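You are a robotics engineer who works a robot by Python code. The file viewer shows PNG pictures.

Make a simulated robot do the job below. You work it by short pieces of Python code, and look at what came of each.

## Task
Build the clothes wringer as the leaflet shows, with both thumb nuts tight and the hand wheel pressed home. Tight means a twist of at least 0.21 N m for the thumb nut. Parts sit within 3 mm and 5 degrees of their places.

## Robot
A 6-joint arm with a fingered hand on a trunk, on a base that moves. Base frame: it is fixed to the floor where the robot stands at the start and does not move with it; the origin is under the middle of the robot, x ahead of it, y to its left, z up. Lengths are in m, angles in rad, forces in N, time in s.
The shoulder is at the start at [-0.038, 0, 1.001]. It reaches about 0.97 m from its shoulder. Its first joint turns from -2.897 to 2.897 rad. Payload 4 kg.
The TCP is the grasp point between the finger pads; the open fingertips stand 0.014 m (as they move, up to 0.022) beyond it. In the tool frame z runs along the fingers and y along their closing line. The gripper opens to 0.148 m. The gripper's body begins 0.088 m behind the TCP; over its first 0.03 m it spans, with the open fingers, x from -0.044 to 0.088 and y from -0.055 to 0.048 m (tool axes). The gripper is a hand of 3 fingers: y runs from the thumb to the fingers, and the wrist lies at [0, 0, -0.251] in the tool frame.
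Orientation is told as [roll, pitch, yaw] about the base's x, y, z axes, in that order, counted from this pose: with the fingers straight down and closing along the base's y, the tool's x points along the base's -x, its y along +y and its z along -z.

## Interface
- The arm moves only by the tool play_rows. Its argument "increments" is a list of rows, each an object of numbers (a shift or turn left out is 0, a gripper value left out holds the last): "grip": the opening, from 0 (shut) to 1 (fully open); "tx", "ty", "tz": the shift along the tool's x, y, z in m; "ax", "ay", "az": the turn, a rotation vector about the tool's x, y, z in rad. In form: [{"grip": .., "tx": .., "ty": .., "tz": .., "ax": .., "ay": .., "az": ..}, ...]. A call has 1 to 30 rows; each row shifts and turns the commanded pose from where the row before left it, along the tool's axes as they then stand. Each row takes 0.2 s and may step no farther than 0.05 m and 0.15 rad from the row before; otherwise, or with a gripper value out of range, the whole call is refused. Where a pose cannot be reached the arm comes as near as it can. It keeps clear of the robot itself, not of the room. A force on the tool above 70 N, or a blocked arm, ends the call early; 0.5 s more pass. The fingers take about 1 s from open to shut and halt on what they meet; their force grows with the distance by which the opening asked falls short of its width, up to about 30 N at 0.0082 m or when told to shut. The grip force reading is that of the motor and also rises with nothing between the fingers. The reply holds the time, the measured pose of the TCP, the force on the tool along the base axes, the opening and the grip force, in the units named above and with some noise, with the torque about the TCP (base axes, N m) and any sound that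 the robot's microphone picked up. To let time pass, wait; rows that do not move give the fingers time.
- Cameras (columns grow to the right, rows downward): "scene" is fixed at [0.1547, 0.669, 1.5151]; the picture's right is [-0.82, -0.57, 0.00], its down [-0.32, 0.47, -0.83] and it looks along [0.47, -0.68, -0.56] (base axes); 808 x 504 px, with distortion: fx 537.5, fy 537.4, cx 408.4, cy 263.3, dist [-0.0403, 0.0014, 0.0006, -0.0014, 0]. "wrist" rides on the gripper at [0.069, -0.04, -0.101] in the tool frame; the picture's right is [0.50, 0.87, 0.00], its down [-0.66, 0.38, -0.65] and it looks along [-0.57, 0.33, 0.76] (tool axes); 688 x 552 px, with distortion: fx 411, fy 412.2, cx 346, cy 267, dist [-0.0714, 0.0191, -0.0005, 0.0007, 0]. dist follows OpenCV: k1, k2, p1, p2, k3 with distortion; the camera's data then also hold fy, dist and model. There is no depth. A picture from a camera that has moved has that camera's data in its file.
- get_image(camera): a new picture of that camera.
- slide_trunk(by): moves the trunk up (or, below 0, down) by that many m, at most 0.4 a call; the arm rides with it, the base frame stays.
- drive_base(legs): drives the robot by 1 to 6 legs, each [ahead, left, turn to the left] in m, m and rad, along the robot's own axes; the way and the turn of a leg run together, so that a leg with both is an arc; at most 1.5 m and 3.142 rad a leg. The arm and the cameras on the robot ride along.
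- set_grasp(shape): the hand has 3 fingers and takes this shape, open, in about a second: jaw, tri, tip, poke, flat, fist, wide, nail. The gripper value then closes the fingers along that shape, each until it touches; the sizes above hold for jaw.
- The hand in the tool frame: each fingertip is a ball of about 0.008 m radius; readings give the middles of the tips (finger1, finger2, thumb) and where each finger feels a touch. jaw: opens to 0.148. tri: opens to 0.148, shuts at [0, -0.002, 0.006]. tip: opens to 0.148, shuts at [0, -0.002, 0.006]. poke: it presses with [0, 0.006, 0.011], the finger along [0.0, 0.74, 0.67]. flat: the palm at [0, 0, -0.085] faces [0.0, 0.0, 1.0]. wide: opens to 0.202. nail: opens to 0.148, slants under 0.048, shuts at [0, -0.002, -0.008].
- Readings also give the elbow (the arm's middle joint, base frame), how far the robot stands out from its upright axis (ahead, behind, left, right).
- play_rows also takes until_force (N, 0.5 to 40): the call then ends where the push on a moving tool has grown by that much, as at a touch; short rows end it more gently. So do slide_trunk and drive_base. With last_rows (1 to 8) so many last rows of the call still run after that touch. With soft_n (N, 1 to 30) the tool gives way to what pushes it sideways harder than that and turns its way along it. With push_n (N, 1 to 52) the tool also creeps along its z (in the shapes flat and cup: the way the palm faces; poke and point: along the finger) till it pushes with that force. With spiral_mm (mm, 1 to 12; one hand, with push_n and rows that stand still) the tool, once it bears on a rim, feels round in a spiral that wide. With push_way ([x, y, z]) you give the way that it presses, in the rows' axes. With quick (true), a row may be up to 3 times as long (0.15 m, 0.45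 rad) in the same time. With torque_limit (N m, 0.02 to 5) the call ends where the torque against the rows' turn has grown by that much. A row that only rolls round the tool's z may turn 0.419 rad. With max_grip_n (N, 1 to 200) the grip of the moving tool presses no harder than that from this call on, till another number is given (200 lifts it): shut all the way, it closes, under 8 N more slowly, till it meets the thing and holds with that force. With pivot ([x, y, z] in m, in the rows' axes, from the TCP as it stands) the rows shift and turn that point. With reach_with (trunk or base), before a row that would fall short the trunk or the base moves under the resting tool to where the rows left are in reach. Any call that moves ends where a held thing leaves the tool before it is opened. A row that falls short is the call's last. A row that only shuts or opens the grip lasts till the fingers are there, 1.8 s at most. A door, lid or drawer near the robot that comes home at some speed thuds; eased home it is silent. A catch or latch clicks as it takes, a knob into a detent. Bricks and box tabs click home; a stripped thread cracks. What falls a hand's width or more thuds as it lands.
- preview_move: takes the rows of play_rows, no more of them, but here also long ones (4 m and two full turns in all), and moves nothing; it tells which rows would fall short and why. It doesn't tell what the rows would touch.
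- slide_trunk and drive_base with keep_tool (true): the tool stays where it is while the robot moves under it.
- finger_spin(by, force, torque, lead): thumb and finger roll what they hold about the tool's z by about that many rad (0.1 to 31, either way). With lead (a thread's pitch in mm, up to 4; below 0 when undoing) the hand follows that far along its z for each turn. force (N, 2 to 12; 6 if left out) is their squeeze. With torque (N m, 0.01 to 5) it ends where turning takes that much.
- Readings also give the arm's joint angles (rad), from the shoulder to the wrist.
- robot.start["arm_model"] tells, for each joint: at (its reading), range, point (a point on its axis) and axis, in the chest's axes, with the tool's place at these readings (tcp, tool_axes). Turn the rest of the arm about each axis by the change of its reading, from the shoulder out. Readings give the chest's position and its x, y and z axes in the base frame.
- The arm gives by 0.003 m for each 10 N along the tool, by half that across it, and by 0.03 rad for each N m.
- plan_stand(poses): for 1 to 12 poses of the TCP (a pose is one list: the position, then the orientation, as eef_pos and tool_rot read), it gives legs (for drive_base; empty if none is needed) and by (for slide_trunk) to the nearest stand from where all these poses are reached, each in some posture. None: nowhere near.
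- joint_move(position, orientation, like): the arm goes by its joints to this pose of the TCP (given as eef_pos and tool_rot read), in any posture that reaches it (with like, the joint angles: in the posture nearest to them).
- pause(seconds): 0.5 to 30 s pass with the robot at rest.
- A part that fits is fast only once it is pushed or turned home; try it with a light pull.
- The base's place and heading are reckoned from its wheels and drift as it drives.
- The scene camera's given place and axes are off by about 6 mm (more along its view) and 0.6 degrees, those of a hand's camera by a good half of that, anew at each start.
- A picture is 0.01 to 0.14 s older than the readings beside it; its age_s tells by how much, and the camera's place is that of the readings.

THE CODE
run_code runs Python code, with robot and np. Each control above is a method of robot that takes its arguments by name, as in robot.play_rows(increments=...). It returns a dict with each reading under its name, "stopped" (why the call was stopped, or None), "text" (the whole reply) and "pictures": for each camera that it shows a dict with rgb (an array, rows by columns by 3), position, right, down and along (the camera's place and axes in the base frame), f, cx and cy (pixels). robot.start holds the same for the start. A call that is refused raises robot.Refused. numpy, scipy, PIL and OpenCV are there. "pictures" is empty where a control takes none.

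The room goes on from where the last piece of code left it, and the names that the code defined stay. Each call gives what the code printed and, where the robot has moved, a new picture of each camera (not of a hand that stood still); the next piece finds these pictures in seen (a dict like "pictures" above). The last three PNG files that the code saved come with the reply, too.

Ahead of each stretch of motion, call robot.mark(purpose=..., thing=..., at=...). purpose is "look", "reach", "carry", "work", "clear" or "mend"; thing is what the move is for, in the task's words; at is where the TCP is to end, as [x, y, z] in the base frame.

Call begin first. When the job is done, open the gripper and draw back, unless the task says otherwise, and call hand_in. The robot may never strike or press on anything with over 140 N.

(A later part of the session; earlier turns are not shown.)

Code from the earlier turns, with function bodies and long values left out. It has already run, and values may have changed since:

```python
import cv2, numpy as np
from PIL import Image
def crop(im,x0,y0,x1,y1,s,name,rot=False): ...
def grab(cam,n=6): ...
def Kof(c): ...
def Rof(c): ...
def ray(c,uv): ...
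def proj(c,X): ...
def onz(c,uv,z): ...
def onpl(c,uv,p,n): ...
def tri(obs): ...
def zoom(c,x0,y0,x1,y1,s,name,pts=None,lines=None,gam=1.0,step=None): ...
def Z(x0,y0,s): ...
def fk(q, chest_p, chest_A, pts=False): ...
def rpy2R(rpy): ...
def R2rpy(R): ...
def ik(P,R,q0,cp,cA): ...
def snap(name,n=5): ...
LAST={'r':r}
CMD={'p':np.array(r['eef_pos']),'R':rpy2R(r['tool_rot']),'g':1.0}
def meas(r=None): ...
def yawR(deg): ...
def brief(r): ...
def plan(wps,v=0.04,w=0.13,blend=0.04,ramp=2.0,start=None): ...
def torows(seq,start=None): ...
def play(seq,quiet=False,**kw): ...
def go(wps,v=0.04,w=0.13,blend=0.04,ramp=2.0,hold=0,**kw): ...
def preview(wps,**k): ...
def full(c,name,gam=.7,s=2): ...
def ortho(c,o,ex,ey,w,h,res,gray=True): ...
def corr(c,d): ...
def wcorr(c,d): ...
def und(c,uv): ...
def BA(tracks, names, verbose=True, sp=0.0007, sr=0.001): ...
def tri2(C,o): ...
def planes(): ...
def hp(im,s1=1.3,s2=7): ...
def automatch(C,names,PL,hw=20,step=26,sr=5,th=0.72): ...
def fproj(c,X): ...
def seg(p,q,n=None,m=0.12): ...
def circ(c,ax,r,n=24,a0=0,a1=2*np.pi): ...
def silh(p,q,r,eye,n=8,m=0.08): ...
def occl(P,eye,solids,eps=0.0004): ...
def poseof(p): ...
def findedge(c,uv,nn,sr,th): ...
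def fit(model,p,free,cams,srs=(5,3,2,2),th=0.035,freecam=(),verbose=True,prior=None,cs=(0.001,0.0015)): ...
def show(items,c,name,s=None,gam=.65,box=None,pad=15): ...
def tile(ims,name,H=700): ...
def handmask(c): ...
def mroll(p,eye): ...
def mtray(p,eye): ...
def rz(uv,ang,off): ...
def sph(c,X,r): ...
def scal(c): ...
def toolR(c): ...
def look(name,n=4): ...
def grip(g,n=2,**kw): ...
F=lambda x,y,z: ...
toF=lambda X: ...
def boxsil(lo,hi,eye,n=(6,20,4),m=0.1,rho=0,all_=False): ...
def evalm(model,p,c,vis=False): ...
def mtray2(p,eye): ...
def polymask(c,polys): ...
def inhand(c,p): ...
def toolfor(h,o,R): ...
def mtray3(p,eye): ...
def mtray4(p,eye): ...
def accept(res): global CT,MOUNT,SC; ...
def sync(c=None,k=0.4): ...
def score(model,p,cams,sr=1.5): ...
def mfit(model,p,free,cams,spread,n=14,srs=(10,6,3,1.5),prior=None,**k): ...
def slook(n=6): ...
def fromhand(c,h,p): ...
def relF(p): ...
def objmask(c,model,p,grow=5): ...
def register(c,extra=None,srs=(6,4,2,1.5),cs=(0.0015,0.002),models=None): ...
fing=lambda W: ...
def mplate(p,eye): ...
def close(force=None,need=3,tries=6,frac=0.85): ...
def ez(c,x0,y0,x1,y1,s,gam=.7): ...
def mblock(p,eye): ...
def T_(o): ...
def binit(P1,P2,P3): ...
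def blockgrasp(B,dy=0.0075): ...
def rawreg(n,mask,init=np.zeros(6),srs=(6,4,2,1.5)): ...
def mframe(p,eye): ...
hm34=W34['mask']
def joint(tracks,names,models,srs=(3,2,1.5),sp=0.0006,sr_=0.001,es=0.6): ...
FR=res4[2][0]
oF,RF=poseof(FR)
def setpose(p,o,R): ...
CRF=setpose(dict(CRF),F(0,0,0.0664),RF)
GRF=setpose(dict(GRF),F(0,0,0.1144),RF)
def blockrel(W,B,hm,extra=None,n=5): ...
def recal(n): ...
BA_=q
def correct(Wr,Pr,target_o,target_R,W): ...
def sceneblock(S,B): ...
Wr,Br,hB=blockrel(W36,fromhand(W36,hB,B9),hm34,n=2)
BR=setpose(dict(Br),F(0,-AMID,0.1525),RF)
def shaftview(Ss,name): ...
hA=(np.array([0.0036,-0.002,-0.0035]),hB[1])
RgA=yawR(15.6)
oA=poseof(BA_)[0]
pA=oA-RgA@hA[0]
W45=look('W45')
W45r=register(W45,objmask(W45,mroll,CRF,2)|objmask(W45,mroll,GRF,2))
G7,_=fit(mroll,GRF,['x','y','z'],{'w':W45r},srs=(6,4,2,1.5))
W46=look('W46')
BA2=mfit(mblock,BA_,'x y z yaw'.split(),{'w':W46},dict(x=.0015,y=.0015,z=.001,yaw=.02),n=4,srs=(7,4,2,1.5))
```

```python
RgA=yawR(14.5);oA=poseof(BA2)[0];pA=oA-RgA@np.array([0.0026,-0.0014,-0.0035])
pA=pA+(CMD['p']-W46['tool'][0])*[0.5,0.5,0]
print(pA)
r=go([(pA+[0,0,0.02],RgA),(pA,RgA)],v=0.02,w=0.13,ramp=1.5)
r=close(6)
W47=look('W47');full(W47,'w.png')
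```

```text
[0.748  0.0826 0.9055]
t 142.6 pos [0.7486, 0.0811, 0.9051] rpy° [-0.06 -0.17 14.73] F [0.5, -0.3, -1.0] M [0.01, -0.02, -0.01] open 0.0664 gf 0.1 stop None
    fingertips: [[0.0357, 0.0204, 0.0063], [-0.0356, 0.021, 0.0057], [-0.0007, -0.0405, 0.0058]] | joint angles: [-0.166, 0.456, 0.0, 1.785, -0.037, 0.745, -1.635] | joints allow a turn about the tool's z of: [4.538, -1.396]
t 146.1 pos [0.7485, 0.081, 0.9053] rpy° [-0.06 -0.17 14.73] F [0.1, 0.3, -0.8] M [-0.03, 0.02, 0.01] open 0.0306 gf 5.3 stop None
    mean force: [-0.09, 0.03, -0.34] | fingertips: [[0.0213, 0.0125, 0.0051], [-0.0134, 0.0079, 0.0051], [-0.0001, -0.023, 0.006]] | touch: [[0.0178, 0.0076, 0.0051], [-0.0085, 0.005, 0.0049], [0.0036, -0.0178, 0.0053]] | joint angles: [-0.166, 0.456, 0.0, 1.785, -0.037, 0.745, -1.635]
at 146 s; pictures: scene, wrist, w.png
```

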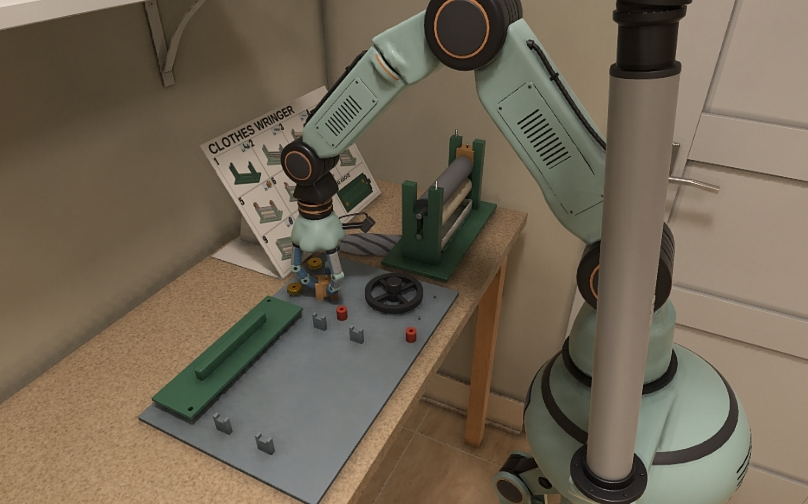

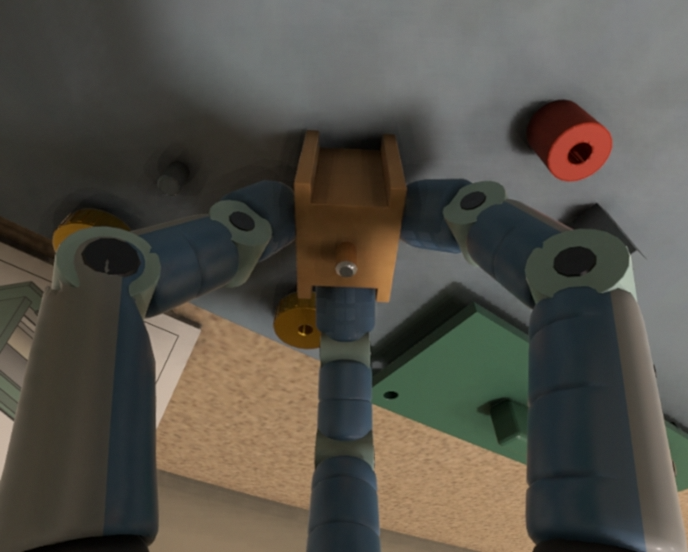

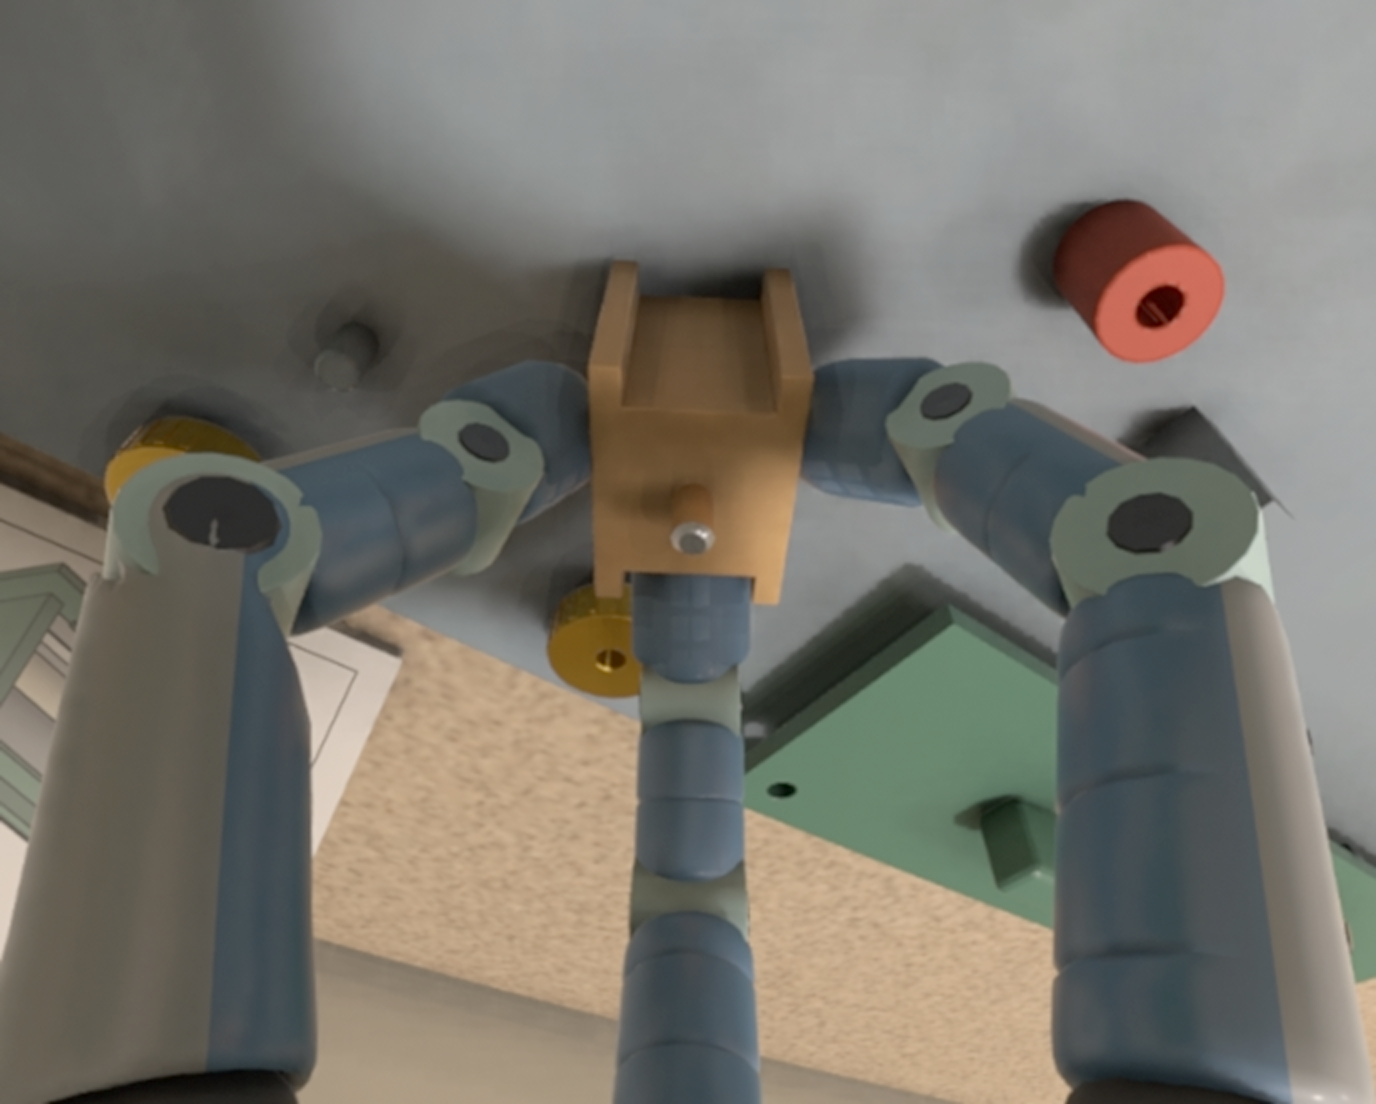

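```python
W47['mask']=hm34
BA3=mfit(mblock,BA2,'x y z yaw rx ry'.split(),{'W':W47},dict(x=.0015,y=.0015,z=.001,yaw=.02),n=4,srs=(7,4,2,1.5));hA=inhand(W47,BA3);print(hA)
show([(mblock,BA3)],W47,'a.png')
tp,tR=toolfor(hA,F(0,0.128,0.235),RF);print(tp,np.degrees(R2rpy(tR)))
robot.mark(purpose='carry',thing='second wooden bearing block',at=toolfor(hA,F(0,0.128,0.19),RF)[0].round(4).tolist())
r=go([(CMD['p']+[0,0,0.025],None)],v=0.015,ramp=1,max_grip_n=12)
```

```text
score 72.4
x=0.7437±0.1, y=0.0784±0.1, z=0.9105±0.2, yaw=41.52°±0.16, rx=0.23°±0.17, ry=-1.35°±0.25
   {'W': (84, 0.18)} 
(array([ 0.0054, -0.0017, -0.005 ]), array([[-0.8913,  0.453 ,  0.0174],
       [ 0.4528,  0.8915, -0.014 ],
       [-0.0219, -0.0046, -0.9998]]))
[ 0.6628 -0.1191  1.1079] [ -1.2499   0.4722 -17.4363]
t 147.2 pos [0.7477, 0.0816, 0.9307] rpy° [-0.06 -0.17 14.73] F [1.2, 0.4, -0.8] M [0.0, 0.03, 0.0] open 0.0287 gf 8.8 stop None
    fingertips: [[0.019, 0.0131, 0.0043], [-0.0091, 0.0053, 0.0031], [0.0007, -0.0219, 0.0045]] | touch: [[0.0172, 0.0092, 0.0043], [-0.0028, 0.002, 0.0037], [0.0034, -0.0179, 0.0058]] | joint angles: [-0.168, 0.412, 0.0, 1.773, -0.035, 0.801, -1.637] | joints allow a turn about the tool's z of: [4.538, -1.396]
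at 147 s; pictures: scene, wrist, a.png
```

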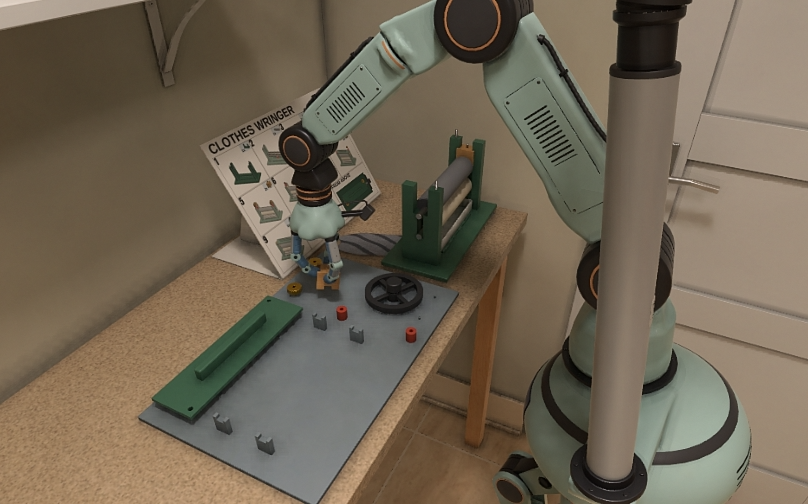

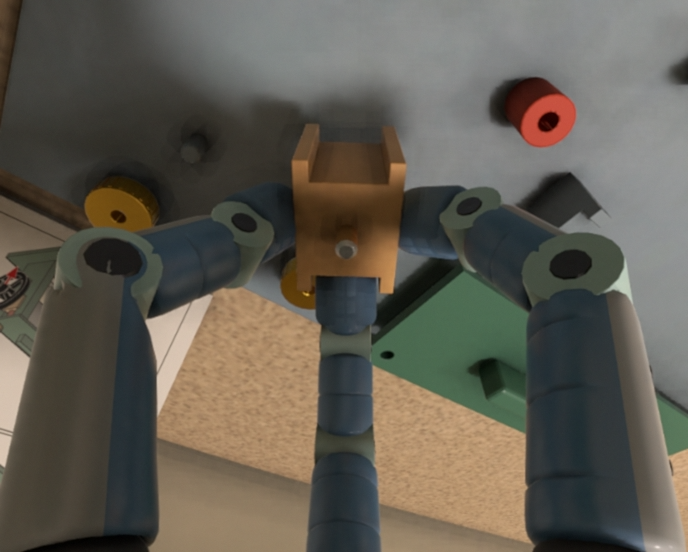

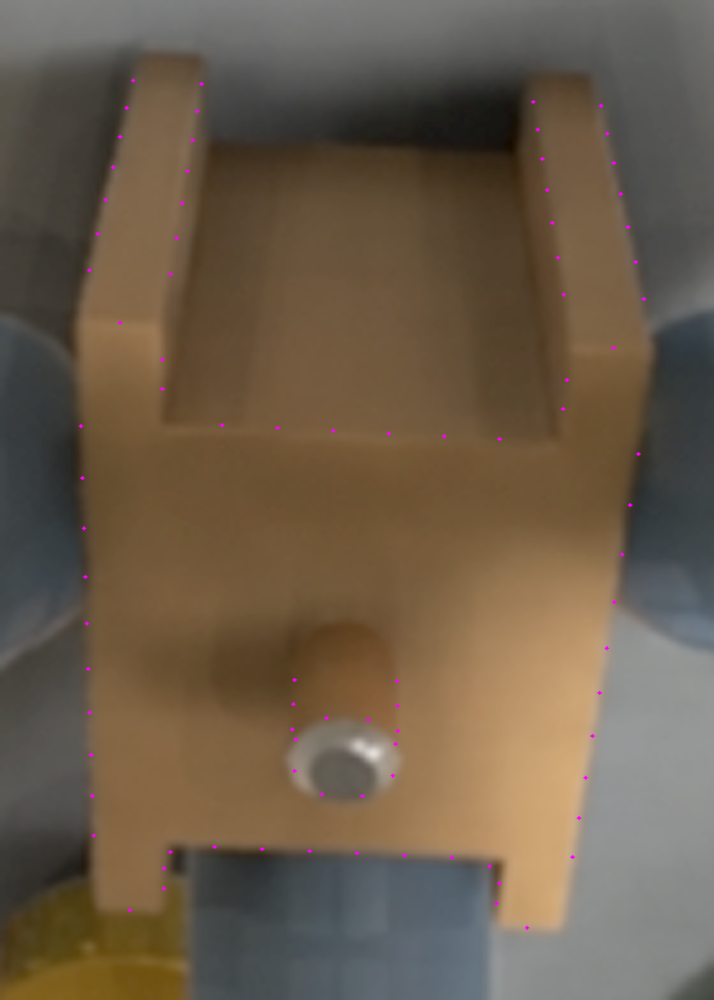

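```python
W48=look('W48');W48['mask']=hm34
BA4=mfit(mblock,fromhand(W48,(hA[0]+[0.003,-0.002,-0.001],hA[1]),BA3),'x y z yaw rx ry'.split(),{'W':W48},dict(x=.0015,y=.0015,z=.001,yaw=.02),n=5,srs=(7,4,2,1.5));hA=inhand(W48,BA4);print(hA)
a=show([(mblock,BA4)],W48,None)
tp,tR=toolfor(hA,F(0,0.128,0.232),RF);print(tp,np.degrees(R2rpy(tR)))
assert abs(R2rpy(tR)[0])<0.15 and abs(R2rpy(tR)[1])<0.15
mid=toolfor(hA,F(0.03,0.205,0.232),RF)[0]
r=go([(CMD['p']*[1,1,0]+[-0.01,-0.02,0.99],None),(mid,tR),(tp,tR)],v=0.035,w=0.12,blend=0.06)
W49=look('W49')
W49r,Br,hA=blockrel(W49,fromhand(W49,hA,BA4),hm34)
tile([a,show([(mblock,Br),(mframe,FR)],W49r,None,box=(230,0,470,320))],'a.png',900)
```

```text
score 68.4
x=0.7392±0.1, y=0.0748±0.1, z=0.9353±0.2, yaw=43.39°±0.18, rx=0.70°±0.19, ry=-7.15°±0.25
   {'W': (86, 0.29)} 
(array([ 0.0104, -0.0044, -0.0048]), array([[-0.8706,  0.4813,  0.1022],
       [ 0.4762,  0.8765, -0.071 ],
       [-0.1238, -0.0132, -0.9922]]))
[ 0.6678 -0.1185  1.1039] [ -4.5262   5.3239 -19.4677]
t 150.1 pos [0.6667, -0.1199, 1.1035] rpy° [ -4.47   5.39 -19.25] F [0.3, 0.5, -0.2] M [0.03, -0.02, 0.02] open 0.029 gf 8.3 stop None
    fingertips: [[0.0208, 0.0125, 0.0047], [-0.0084, 0.0057, 0.0031], [0.0007, -0.0219, 0.0045]] | touch: [[0.0184, 0.008, 0.0051], [-0.0023, 0.0007, 0.0038], [0.0029, -0.0185, 0.005]] | joint angles: [0.262, 0.099, 0.0, 1.716, -0.033, 1.274, -1.487] | joints allow a turn about the tool's z of: [4.363, -1.396]
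score 74.9
x=0.6553±0.1, y=-0.1208±0.0, z=1.1097±0.2, yaw=13.26°±0.16, rx=-0.68°±0.19, ry=-1.33°±0.23
   {'W': (87, 0.23)} 

   {'c': (106, 0.33)} [-0.4 -1.1  1.8  1.6 -0.5 -0.3]
tool shift (frame mm) [-0.5 -0.9  1.8]
block in frame [ -2.6 125.6 233.5] [ 0.05 -1.15  3.71] in hand [ 0.0116 -0.0052 -0.0046]
at 150 s; pictures: scene, wrist, a.png
```

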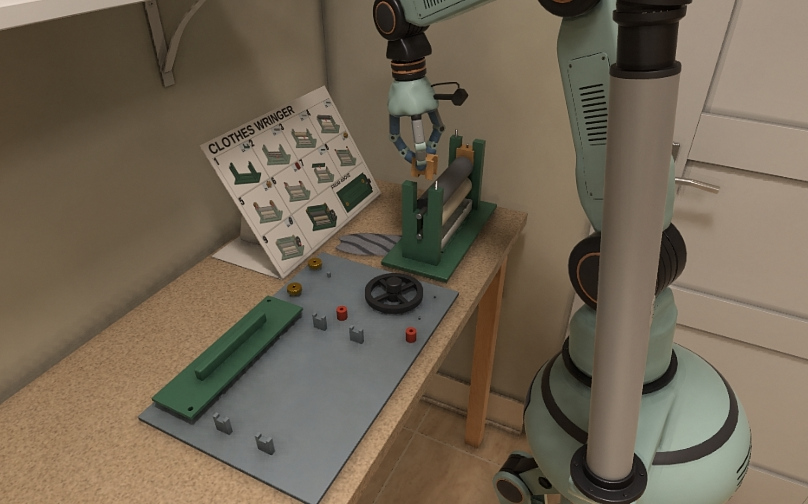

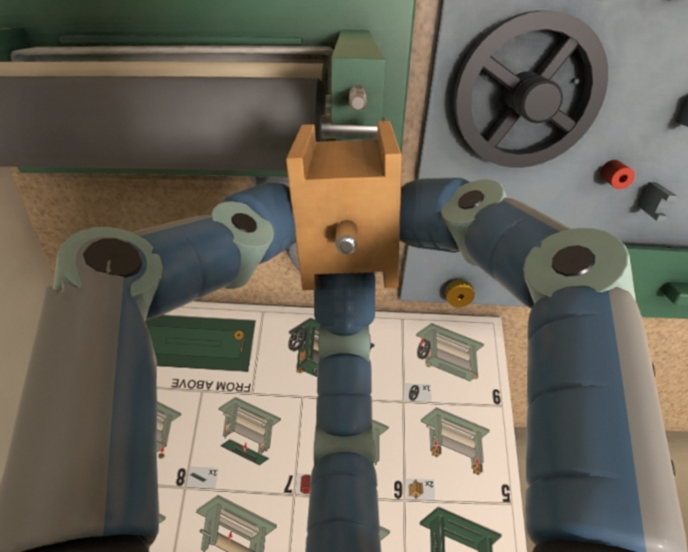

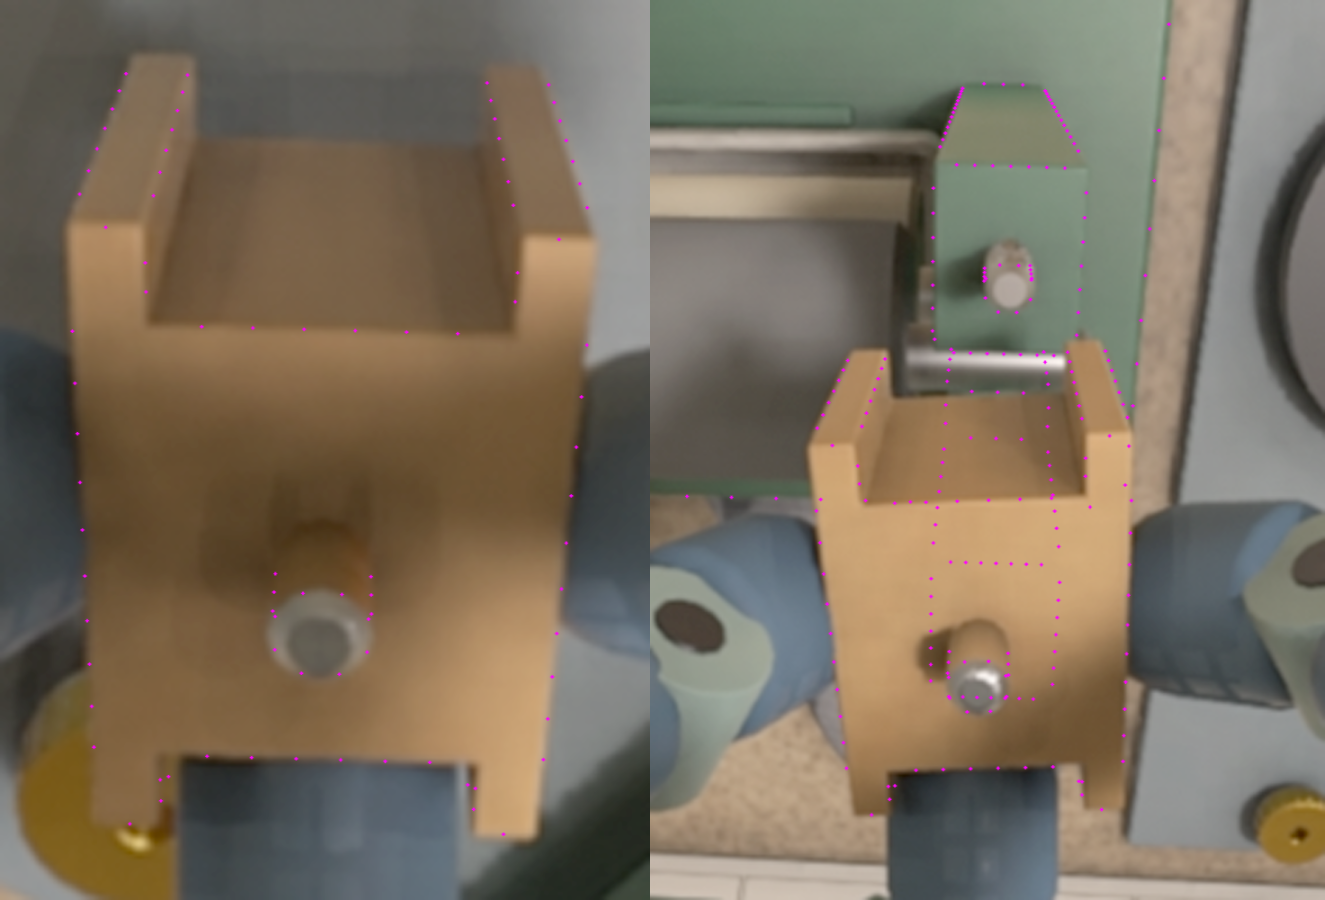

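```python
p,R=correct(W49r,Br,F(0,0.128,0.2155),RF,W49)
r=go([(p+[0,0,0.008],R),(p,R)],v=0.012,w=0.06,ramp=1,hold=1)
W50=look('W50')
W50r,Br,hA=blockrel(W50,fromhand(W50,hA,BA4),hm34)
S50=slook()
tile([show([(mblock,Br),(mframe,FR)],W50r,None,box=(250,0,450,320)),show([(mblock,Br),(mframe,FR)],S50,None,box=(390,130,460,230))],'a.png',1000)
```

```text
t 151.1 pos [0.6696, -0.1192, 1.0855] rpy° [ -5.21   6.19 -23.43] F [0.2, -0.1, 0.0] M [-0.02, 0.0, -0.01] open 0.029 gf 8.2 stop None
    fingertips: [[0.0208, 0.0125, 0.0047], [-0.0084, 0.0057, 0.0031], [0.0007, -0.0219, 0.0045]] | touch: [[0.0177, 0.0082, 0.0054], [-0.0029, 0.0008, 0.0036], [0.0026, -0.0181, 0.0046]] | joint angles: [0.255, 0.134, 0.0, 1.728, -0.035, 1.25, -1.407] | joints allow a turn about the tool's z of: [4.363, -1.571]
score 77.5
x=0.6581±0.1, y=-0.1189±0.0, z=1.0914±0.2, yaw=9.44°±0.17, rx=-0.66°±0.19, ry=-0.11°±0.23
   {'W': (86, 0.18)} 

   {'c': (95, 0.24)} [-0.8 -0.4  0.6  0.8 -2.4  0.1]
tool shift (frame mm) [-0.6 -0.3  0.7]
block in frame [  0.2 128.  214.1] [-0.    0.02 -0.07] in hand [ 0.0116 -0.0052 -0.0046]
at 151 s; pictures: scene, wrist, a.png
```

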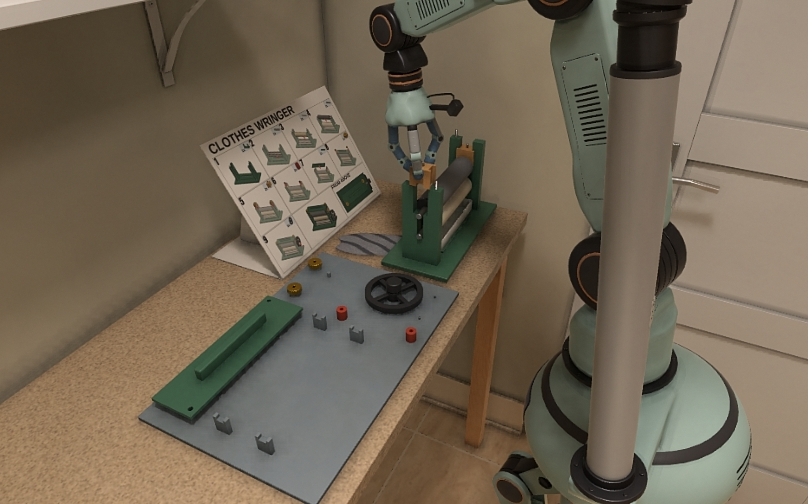

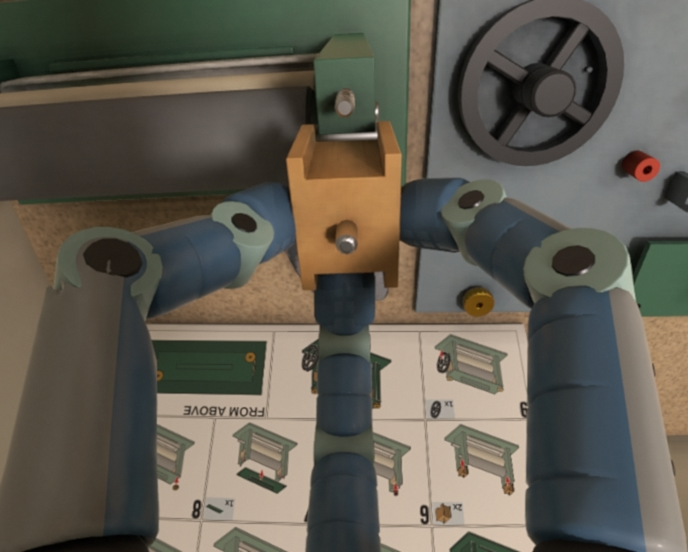

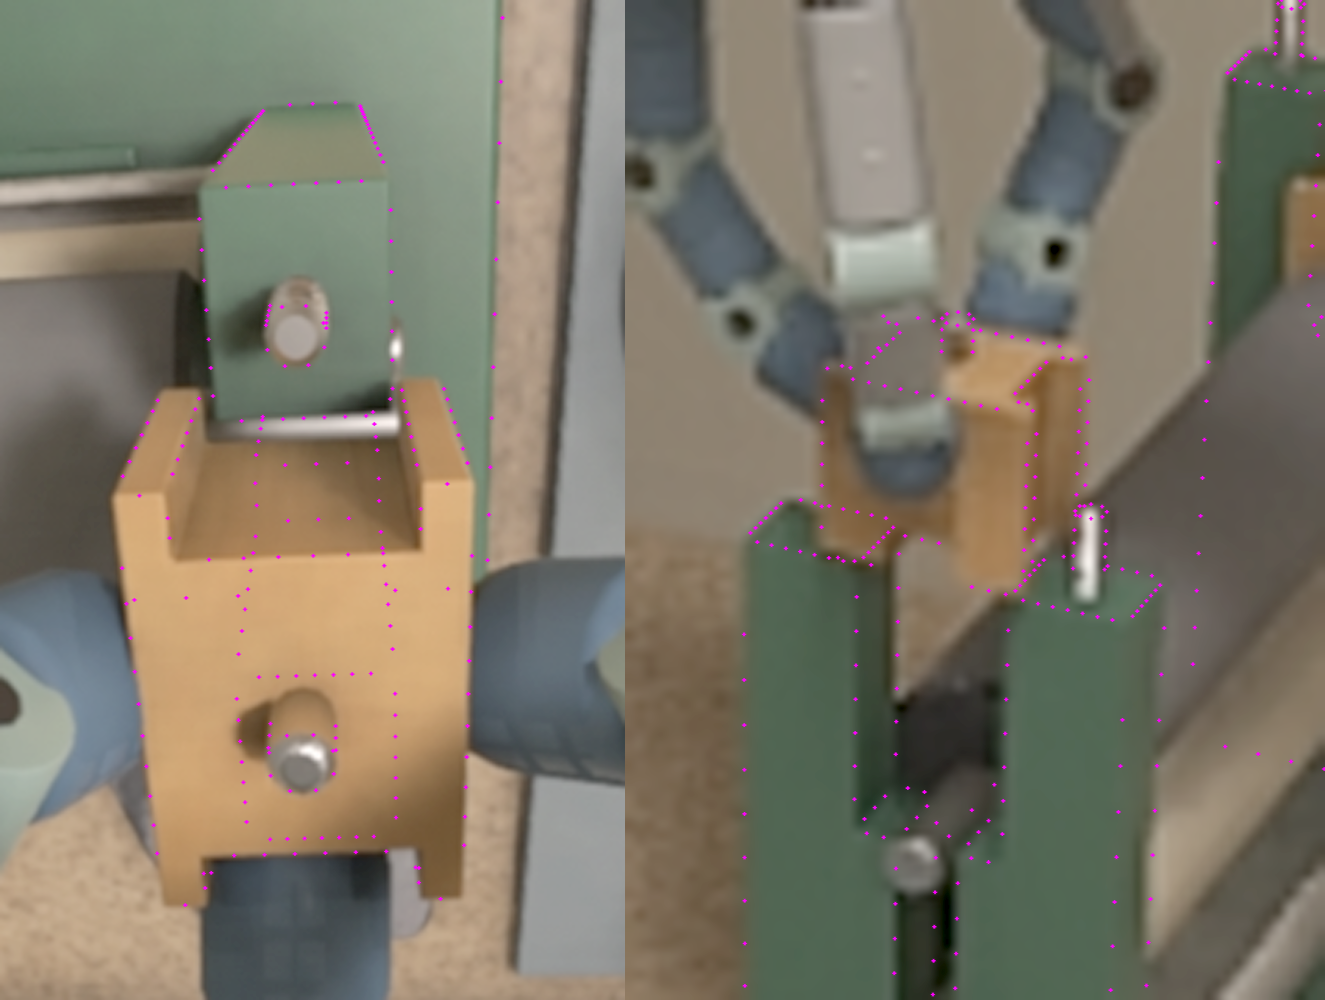

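```python
tips=np.array(LAST['r']['fingertips']);tp,tR=W50r['tool'];print([ (toF(tp+tR@t)*1e3).round(1) for t in tips])
z2=toF(tp+tR@tips[1])[2];d=z2-0.008-0.173-0.0015;print(d)
r=go([(CMD['p']-RF[:,2]*d,None)],v=0.004,ramp=0,until_force=2.5)
W51=look('W51')
W51r,Br,hA=blockrel(W51,fromhand(W51,hA,BA4),hm34)
```

```text
[array([  0.6, 147.8, 204.6]), array([ 21.6, 126.3, 203.3]), array([ -0.9, 108. , 205.3])]
0.02083462394796673
t 152.7 pos [0.6707, -0.1172, 1.0642] rpy° [ -5.21   6.19 -23.43] F [-0.3, 0.0, -0.4] M [-0.01, -0.03, 0.02] open 0.029 gf 8.8 stop None
    fingertips: [[0.0208, 0.0125, 0.0047], [-0.0084, 0.0057, 0.0031], [0.0007, -0.0219, 0.0045]] | touch: [[0.0184, 0.0075, 0.0049], [-0.0026, 0.0006, 0.0036], [0.0034, -0.0177, 0.0056]] | joint angles: [0.253, 0.154, 0.0, 1.763, -0.037, 1.197, -1.403] | joints allow a turn about the tool's z of: [4.363, -1.571]
score 76.6
x=0.6586±0.1, y=-0.1174±0.0, z=1.0711±0.1, yaw=9.38°±0.15, rx=-0.87°±0.17, ry=-0.15°±0.21
   {'W': (86, 0.15)} 

   {'c': (54, 0.46)} [ 0.3 -0.6 -2.1 -0.5  2.2 -1.7]
tool shift (frame mm) [-0.1 -0.7 -2.3]
block in frame [  1.4 129.1 190.9] [-0.24  0.25 -0.22] in hand [ 0.0116 -0.0052 -0.0046]
at 153 s; pictures: scene, wrist
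```

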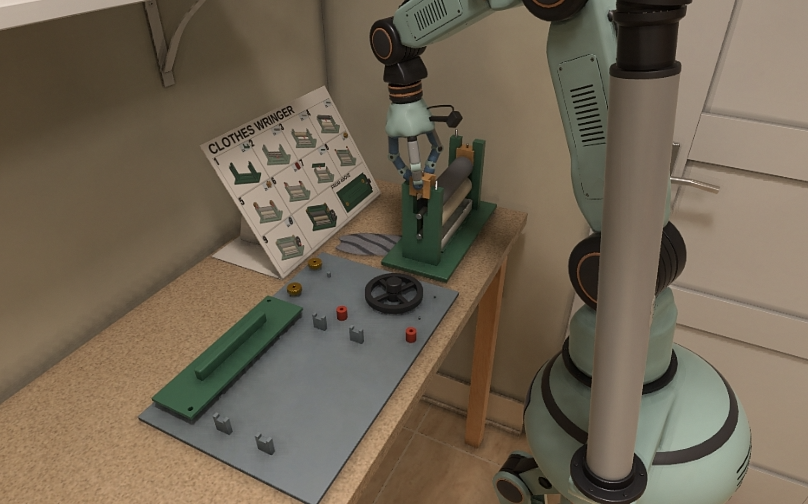

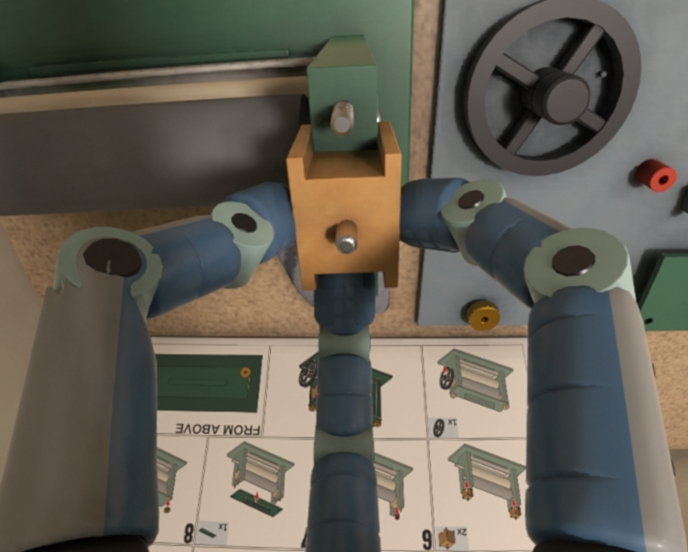

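```python
robot.mark(purpose='clear',thing='second wooden bearing block',at=(CMD['p']+[0,0,0.002]).round(4).tolist())
r=play([(CMD['p'],CMD['R'],0.25),(CMD['p']+[0,0,0.001],CMD['R'],0.33),(CMD['p']+[0,0,0.002],CMD['R'],0.36),(CMD['p']+[0,0,0.002],CMD['R'],0.36)])
W52=look('W52');S52=slook()
BL=setpose(BR,F(0,0.128,0.1525),RF)
tile([show([(mblock,BL),(mframe,FR)],W52,None,box=(250,0,450,320)),show([(mblock,BL),(mblock,BR)],S52,None,box=(390,130,490,240))],'a.png',900)
```

```text
t 154.4 pos [0.6697, -0.1175, 1.0664] rpy° [ -5.21   6.19 -23.43] F [-0.5, 0.0, 0.3] M [-0.03, 0.04, 0.0] open 0.0526 gf 0.1 stop None
    fingertips: [[0.0288, 0.0168, 0.0066], [-0.0312, 0.0182, 0.0059], [0.0003, -0.0348, 0.0056]] | joint angles: [0.253, 0.15, 0.0, 1.761, -0.037, 1.201, -1.403] | joints allow a turn about the tool's z of: [4.363, -1.571]
at 154 s; pictures: scene, wrist, a.png
```

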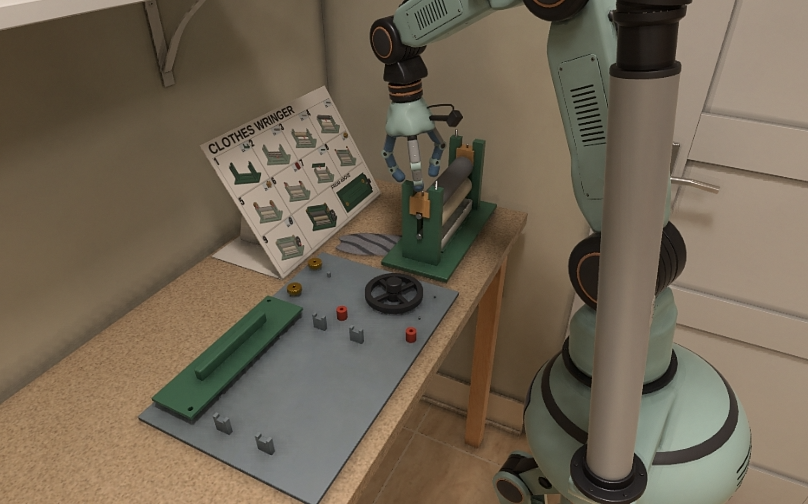

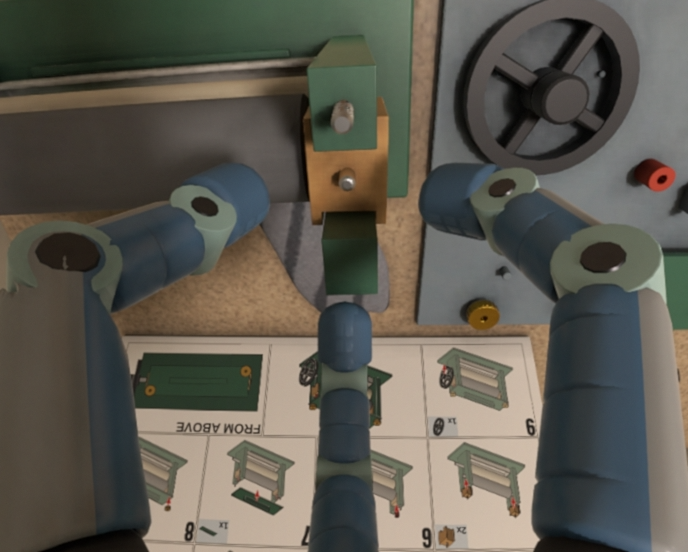

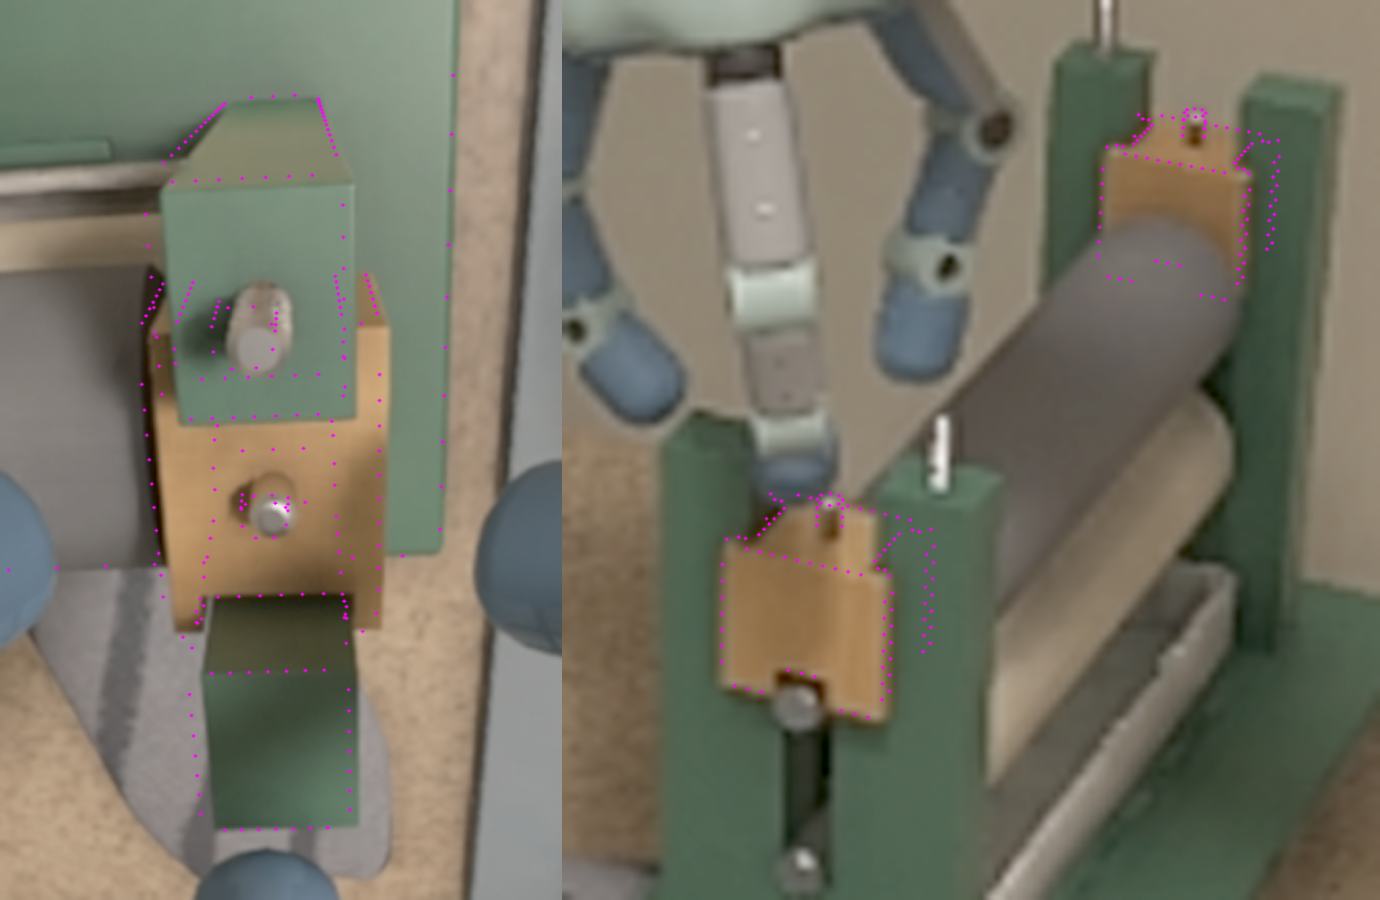

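```python
def mbuf(p,eye):
    r,h,rh=p['r'],p['h'],p['rh']
    E=[circ((0,0,0),(0,0,1),r,28),circ((0,0,-h),(0,0,1),r,28)]+silh((0,0,0),(0,0,-h),r,eye,6,.15)
    if rh>0: E.append(circ((0,0,0),(0,0,1),rh,14))
    return E,[('c',(0,0,-h),(0,0,0),r)]
U1=dict(x=0.6792,y=0.1115,z=0.891,r=0.01,h=0.021,rh=0.0036,yaw=0,rx=0,ry=0)
for w in(W46,W47,W48): w['mask']=handmask(w)
cams={'a':W46,'b':W47,'c':W48,'d':W51r,'e':W50r,'f':W49r}
U1,cc=fit(mbuf,U1,'x y z r h rh'.split(),cams,srs=(6,4,2,1.5),freecam=('a','b','c','d','e','f'),cs=(0.0006,0.001))
tile([show([(mbuf,U1)],cc[k],None) for k in 'abcd'],'a.png',450)
W52r=register(W52,objmask(W52,mroll,CRF,2)|objmask(W52,mroll,GRF,2)|handmask(W52))
BL2,_=fit(mblock,BL,'x y z'.split(),{'w':dict(W52r,mask=objmask(W52r,lambda p,e:(None,[s for s in mframe(p,e)[1] if s[0]=='c']),FR,3))},srs=(3,2,1.5));print(relF(BL2))
Image.fromarray(show([(mblock,BL2),(mframe,FR)],W52r,None,box=(270,20,420,310))).save('b.png')
```

```text
x=0.6787±0.3, y=0.1117±0.6, z=0.8928±0.8, r=0.0093±0.1, h=0.0196±0.1, rh=0.0035±0.0
   {'a': (69, 0.12), 'b': (69, 0.14), 'c': (69, 0.13), 'd': (70, 0.18), 'e': (71, 0.13), 'f': (71, 0.15)} [ 0.1 -0.5 -0.5 -0.3  0.   0.  -0.1 -0.1 -0.3 -0.1  0.1  0.   0.2 -0.4 -0.2 -0.2  0.  -0.  -0.3  0.9  0.8  1.2  0.1  0.4 -0.   0.3  0.2  0.4  0.
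  0.1  0.1 -0.2 -0.1 -0.2 -0.  -0.1]

   {'c': (94, 0.3)} [-1.4 -1.4  1.4  0.1 -2.9 -1.9]
tool shift (frame mm) [-1.3 -1.3  1.6]
x=0.6569±0.1, y=-0.1201±0.0, z=1.0308±0.4
   {'w': (66, 0.25)} 
(array([ -0.8, 127.9, 152.9]), array([0., 0., 0.]))
at 154 s; pictures: a.png, b.png
```

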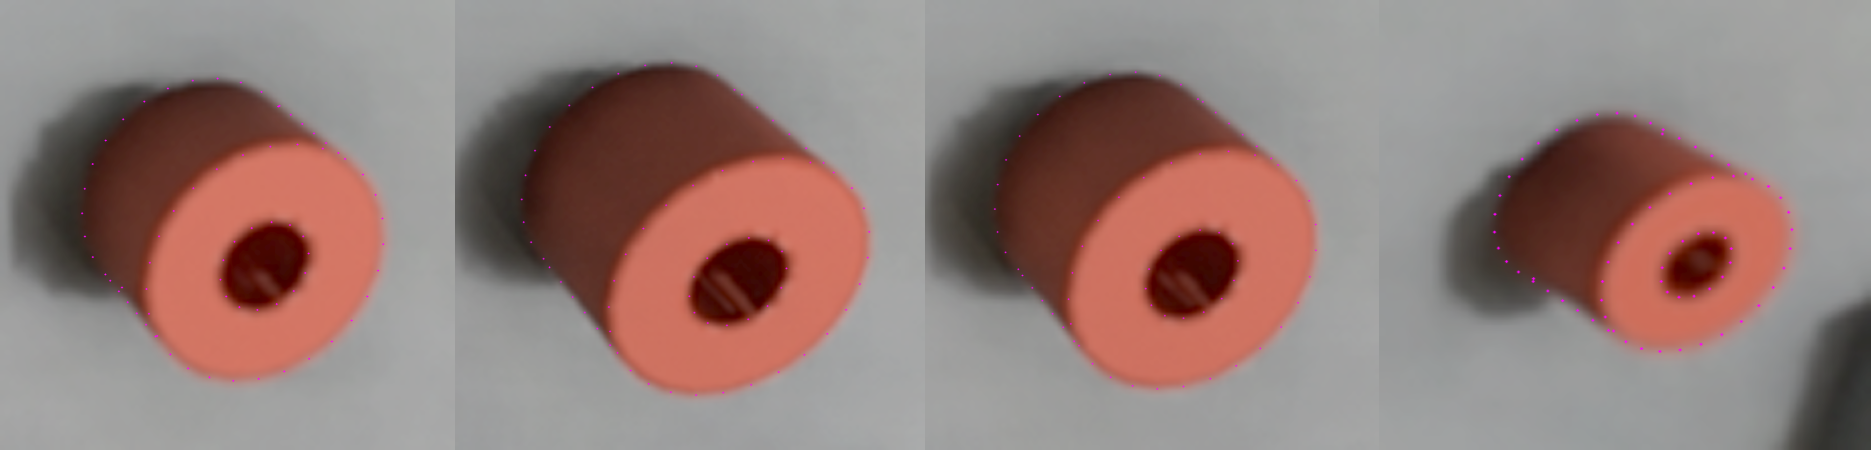

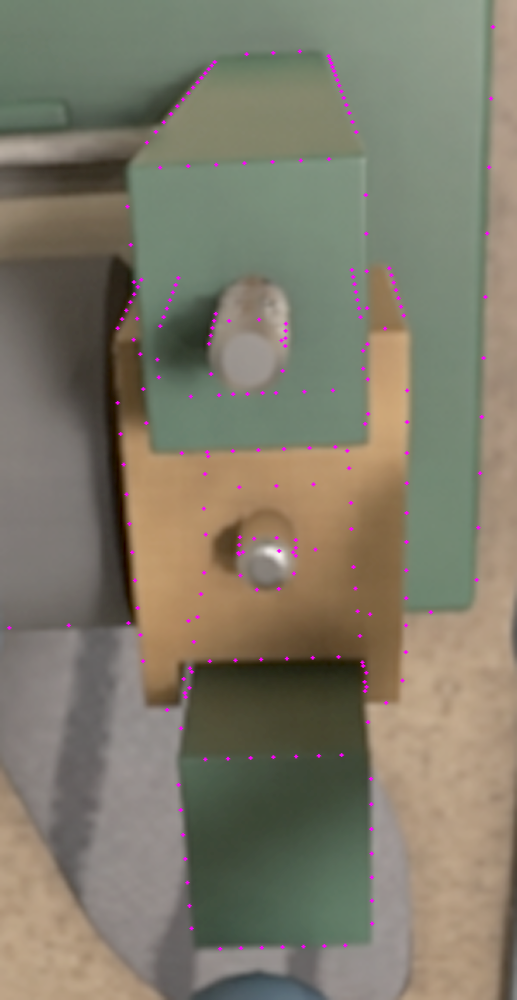

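```python
Rg=yawR(-14);YB=0.0095
def bufgrasp(U,Rg,dz=0.0045,yb=YB): return poseof(U)[0]-Rg@np.array([0,-yb,0.006-dz])
pU=bufgrasp(U1,Rg);print(pU)
robot.mark(purpose='reach',thing='first red buffer',at=pU.round(4).tolist())
c0=toF(CMD['p'])
r=go([(F(c0[0],c0[1]+0.005,0.218),None),(F(0.02,0.215,0.215),Rg,0.31),(pU+[0,0,0.045],Rg,0.31)],v=0.04,w=0.12,blend=0.05)
W53=look('W53');W53['mask']=handmask(W53)
U1b=mfit(mbuf,U1,'x y z'.split(),{'w':W53},dict(x=.001,y=.001,z=.001),n=3,srs=(6,4,2,1.5))
U1c,_=fit(mbuf,dict(U1b,z=0.8922),'x y'.split(),{'w':W53},srs=(3,2,1.5))
show([(mbuf,U1b)],W53,'a.png')
```

```text
[0.681  0.1209 0.8943]
t 157.0 pos [0.6808, 0.1194, 0.9395] rpy° [  0.    -0.06 -13.98] F [-0.4, 0.1, 0.2] M [0.0, 0.01, 0.04] open 0.0445 gf 0.1 stop None
    fingertips: [[0.0275, 0.0159, 0.0065], [-0.0275, 0.0147, 0.0062], [0.0, -0.0316, 0.0059]] | joint angles: [-0.279, 0.284, 0.0, 1.976, -0.066, 0.733, -1.0] | joints allow a turn about the tool's z of: [4.014, -1.92]
score 64.7
x=0.6782±0.2, y=0.1125±0.1, z=0.8931±0.5
   {'w': (69, 0.15)} 
x=0.6787±0.1, y=0.1126±0.0
   {'w': (69, 0.19)}
at 157 s; pictures: scene, wrist, a.png
```

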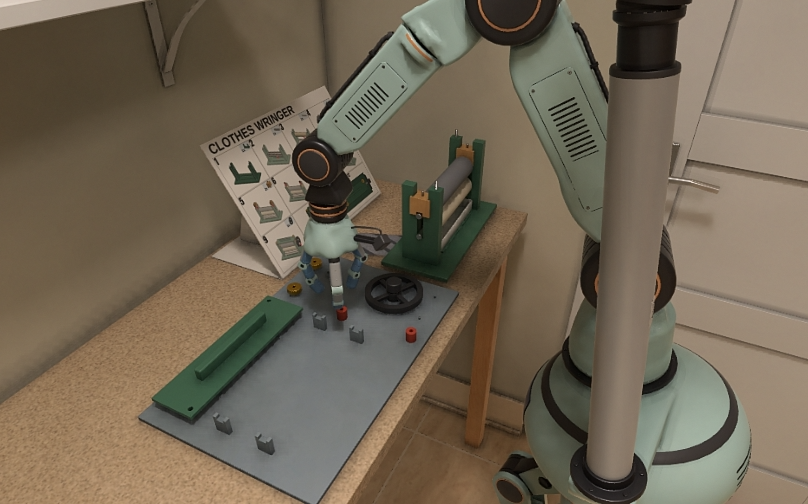

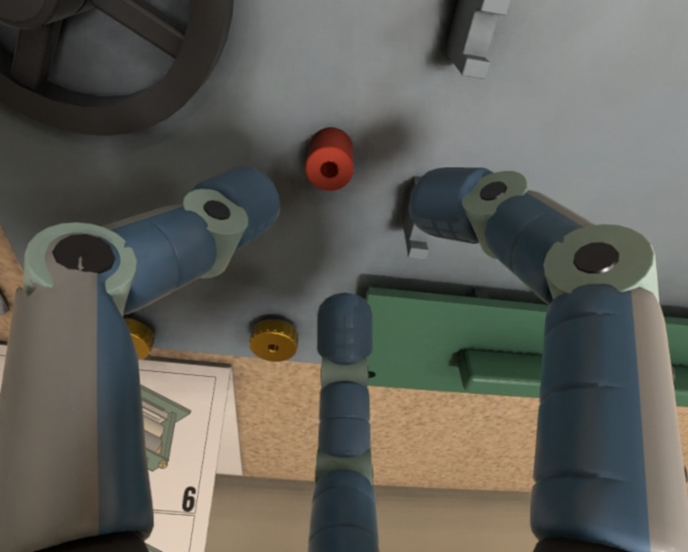

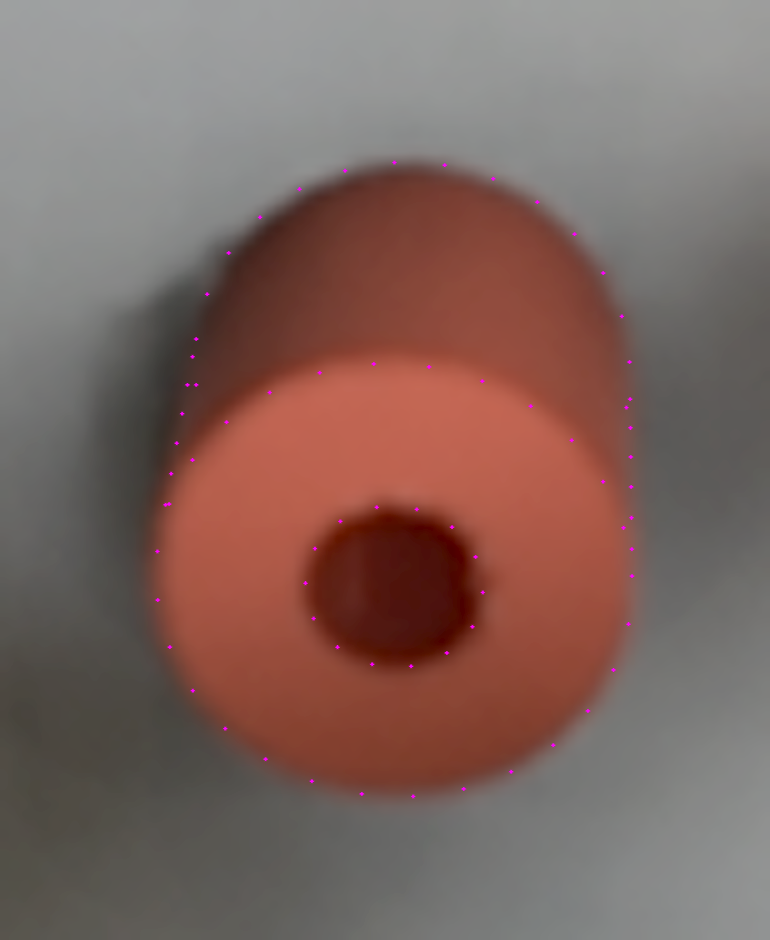

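```python
pU=np.array([0.6786,0.1125,0.8948]);off=(CMD['p']-W53['tool'][0]);print(off)
pU=pU+off*[.5,.5,0]
r=go([(pU+[0,0,0.02],Rg,0.22),(pU,Rg,0.22)],v=0.02,ramp=1.5,hold=1)
W54=look('W54');W54['mask']=handmask(W54)
cams={'a':W46,'b':W47,'c':W48,'g':W53,'h':W54}
U1d,cc=fit(mbuf,U1,'x y z r h rh'.split(),cams,srs=(6,4,2,1.5),freecam=tuple(cams),cs=(0.0006,0.001))
print(inhand(cc['h']|{'tool':W54['tool']},U1d)[0])
U1e,_=fit(mbuf,U1d,'x y z'.split(),{'h':W54},srs=(3,2,1.5));print(inhand(W54,U1e)[0])
show([(mbuf,U1e)],W54,'a.png',pad=60)
```

```text
[-0.0003  0.0014  0.0002]
t 158.4 pos [0.6778, 0.1121, 0.895] rpy° [  0.11   0.   -13.92] F [-0.4, 0.1, -0.1] M [0.01, 0.03, 0.0] open 0.0341 gf 0.2 stop None
    fingertips: [[0.0208, 0.0119, 0.0051], [-0.0216, 0.0124, 0.0061], [-0.0009, -0.0248, 0.006]] | joint angles: [-0.26, 0.36, 0.0, 2.016, -0.068, 0.616, -1.012] | joints allow a turn about the tool's z of: [4.014, -1.92]
x=0.6785±0.3, y=0.1128±0.4, z=0.8917±0.7, r=0.0094±0.0, h=0.0198±0.1, rh=0.0036±0.0
   {'a': (69, 0.12), 'b': (69, 0.11), 'c': (68, 0.13), 'g': (69, 0.14), 'h': (69, 0.14)} [ 0.  -0.2 -0.2 -0.1  0.1  0.  -0.1  0.1 -0.2  0.   0.1  0.   0.2 -0.1 -0.  -0.1  0.  -0.  -0.4  0.2 -0.1  0.1  0.3  0.1  0.3 -0.1  0.5 -0.  -0.1
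 -0. ]
[-0.0003  0.0004  0.0033]
x=0.6783±0.2, y=0.1129±0.1, z=0.8911±0.3
   {'h': (67, 0.15)} 
[-0.0001  0.0004  0.0039]
at 158 s; pictures: scene, wrist, a.png
```

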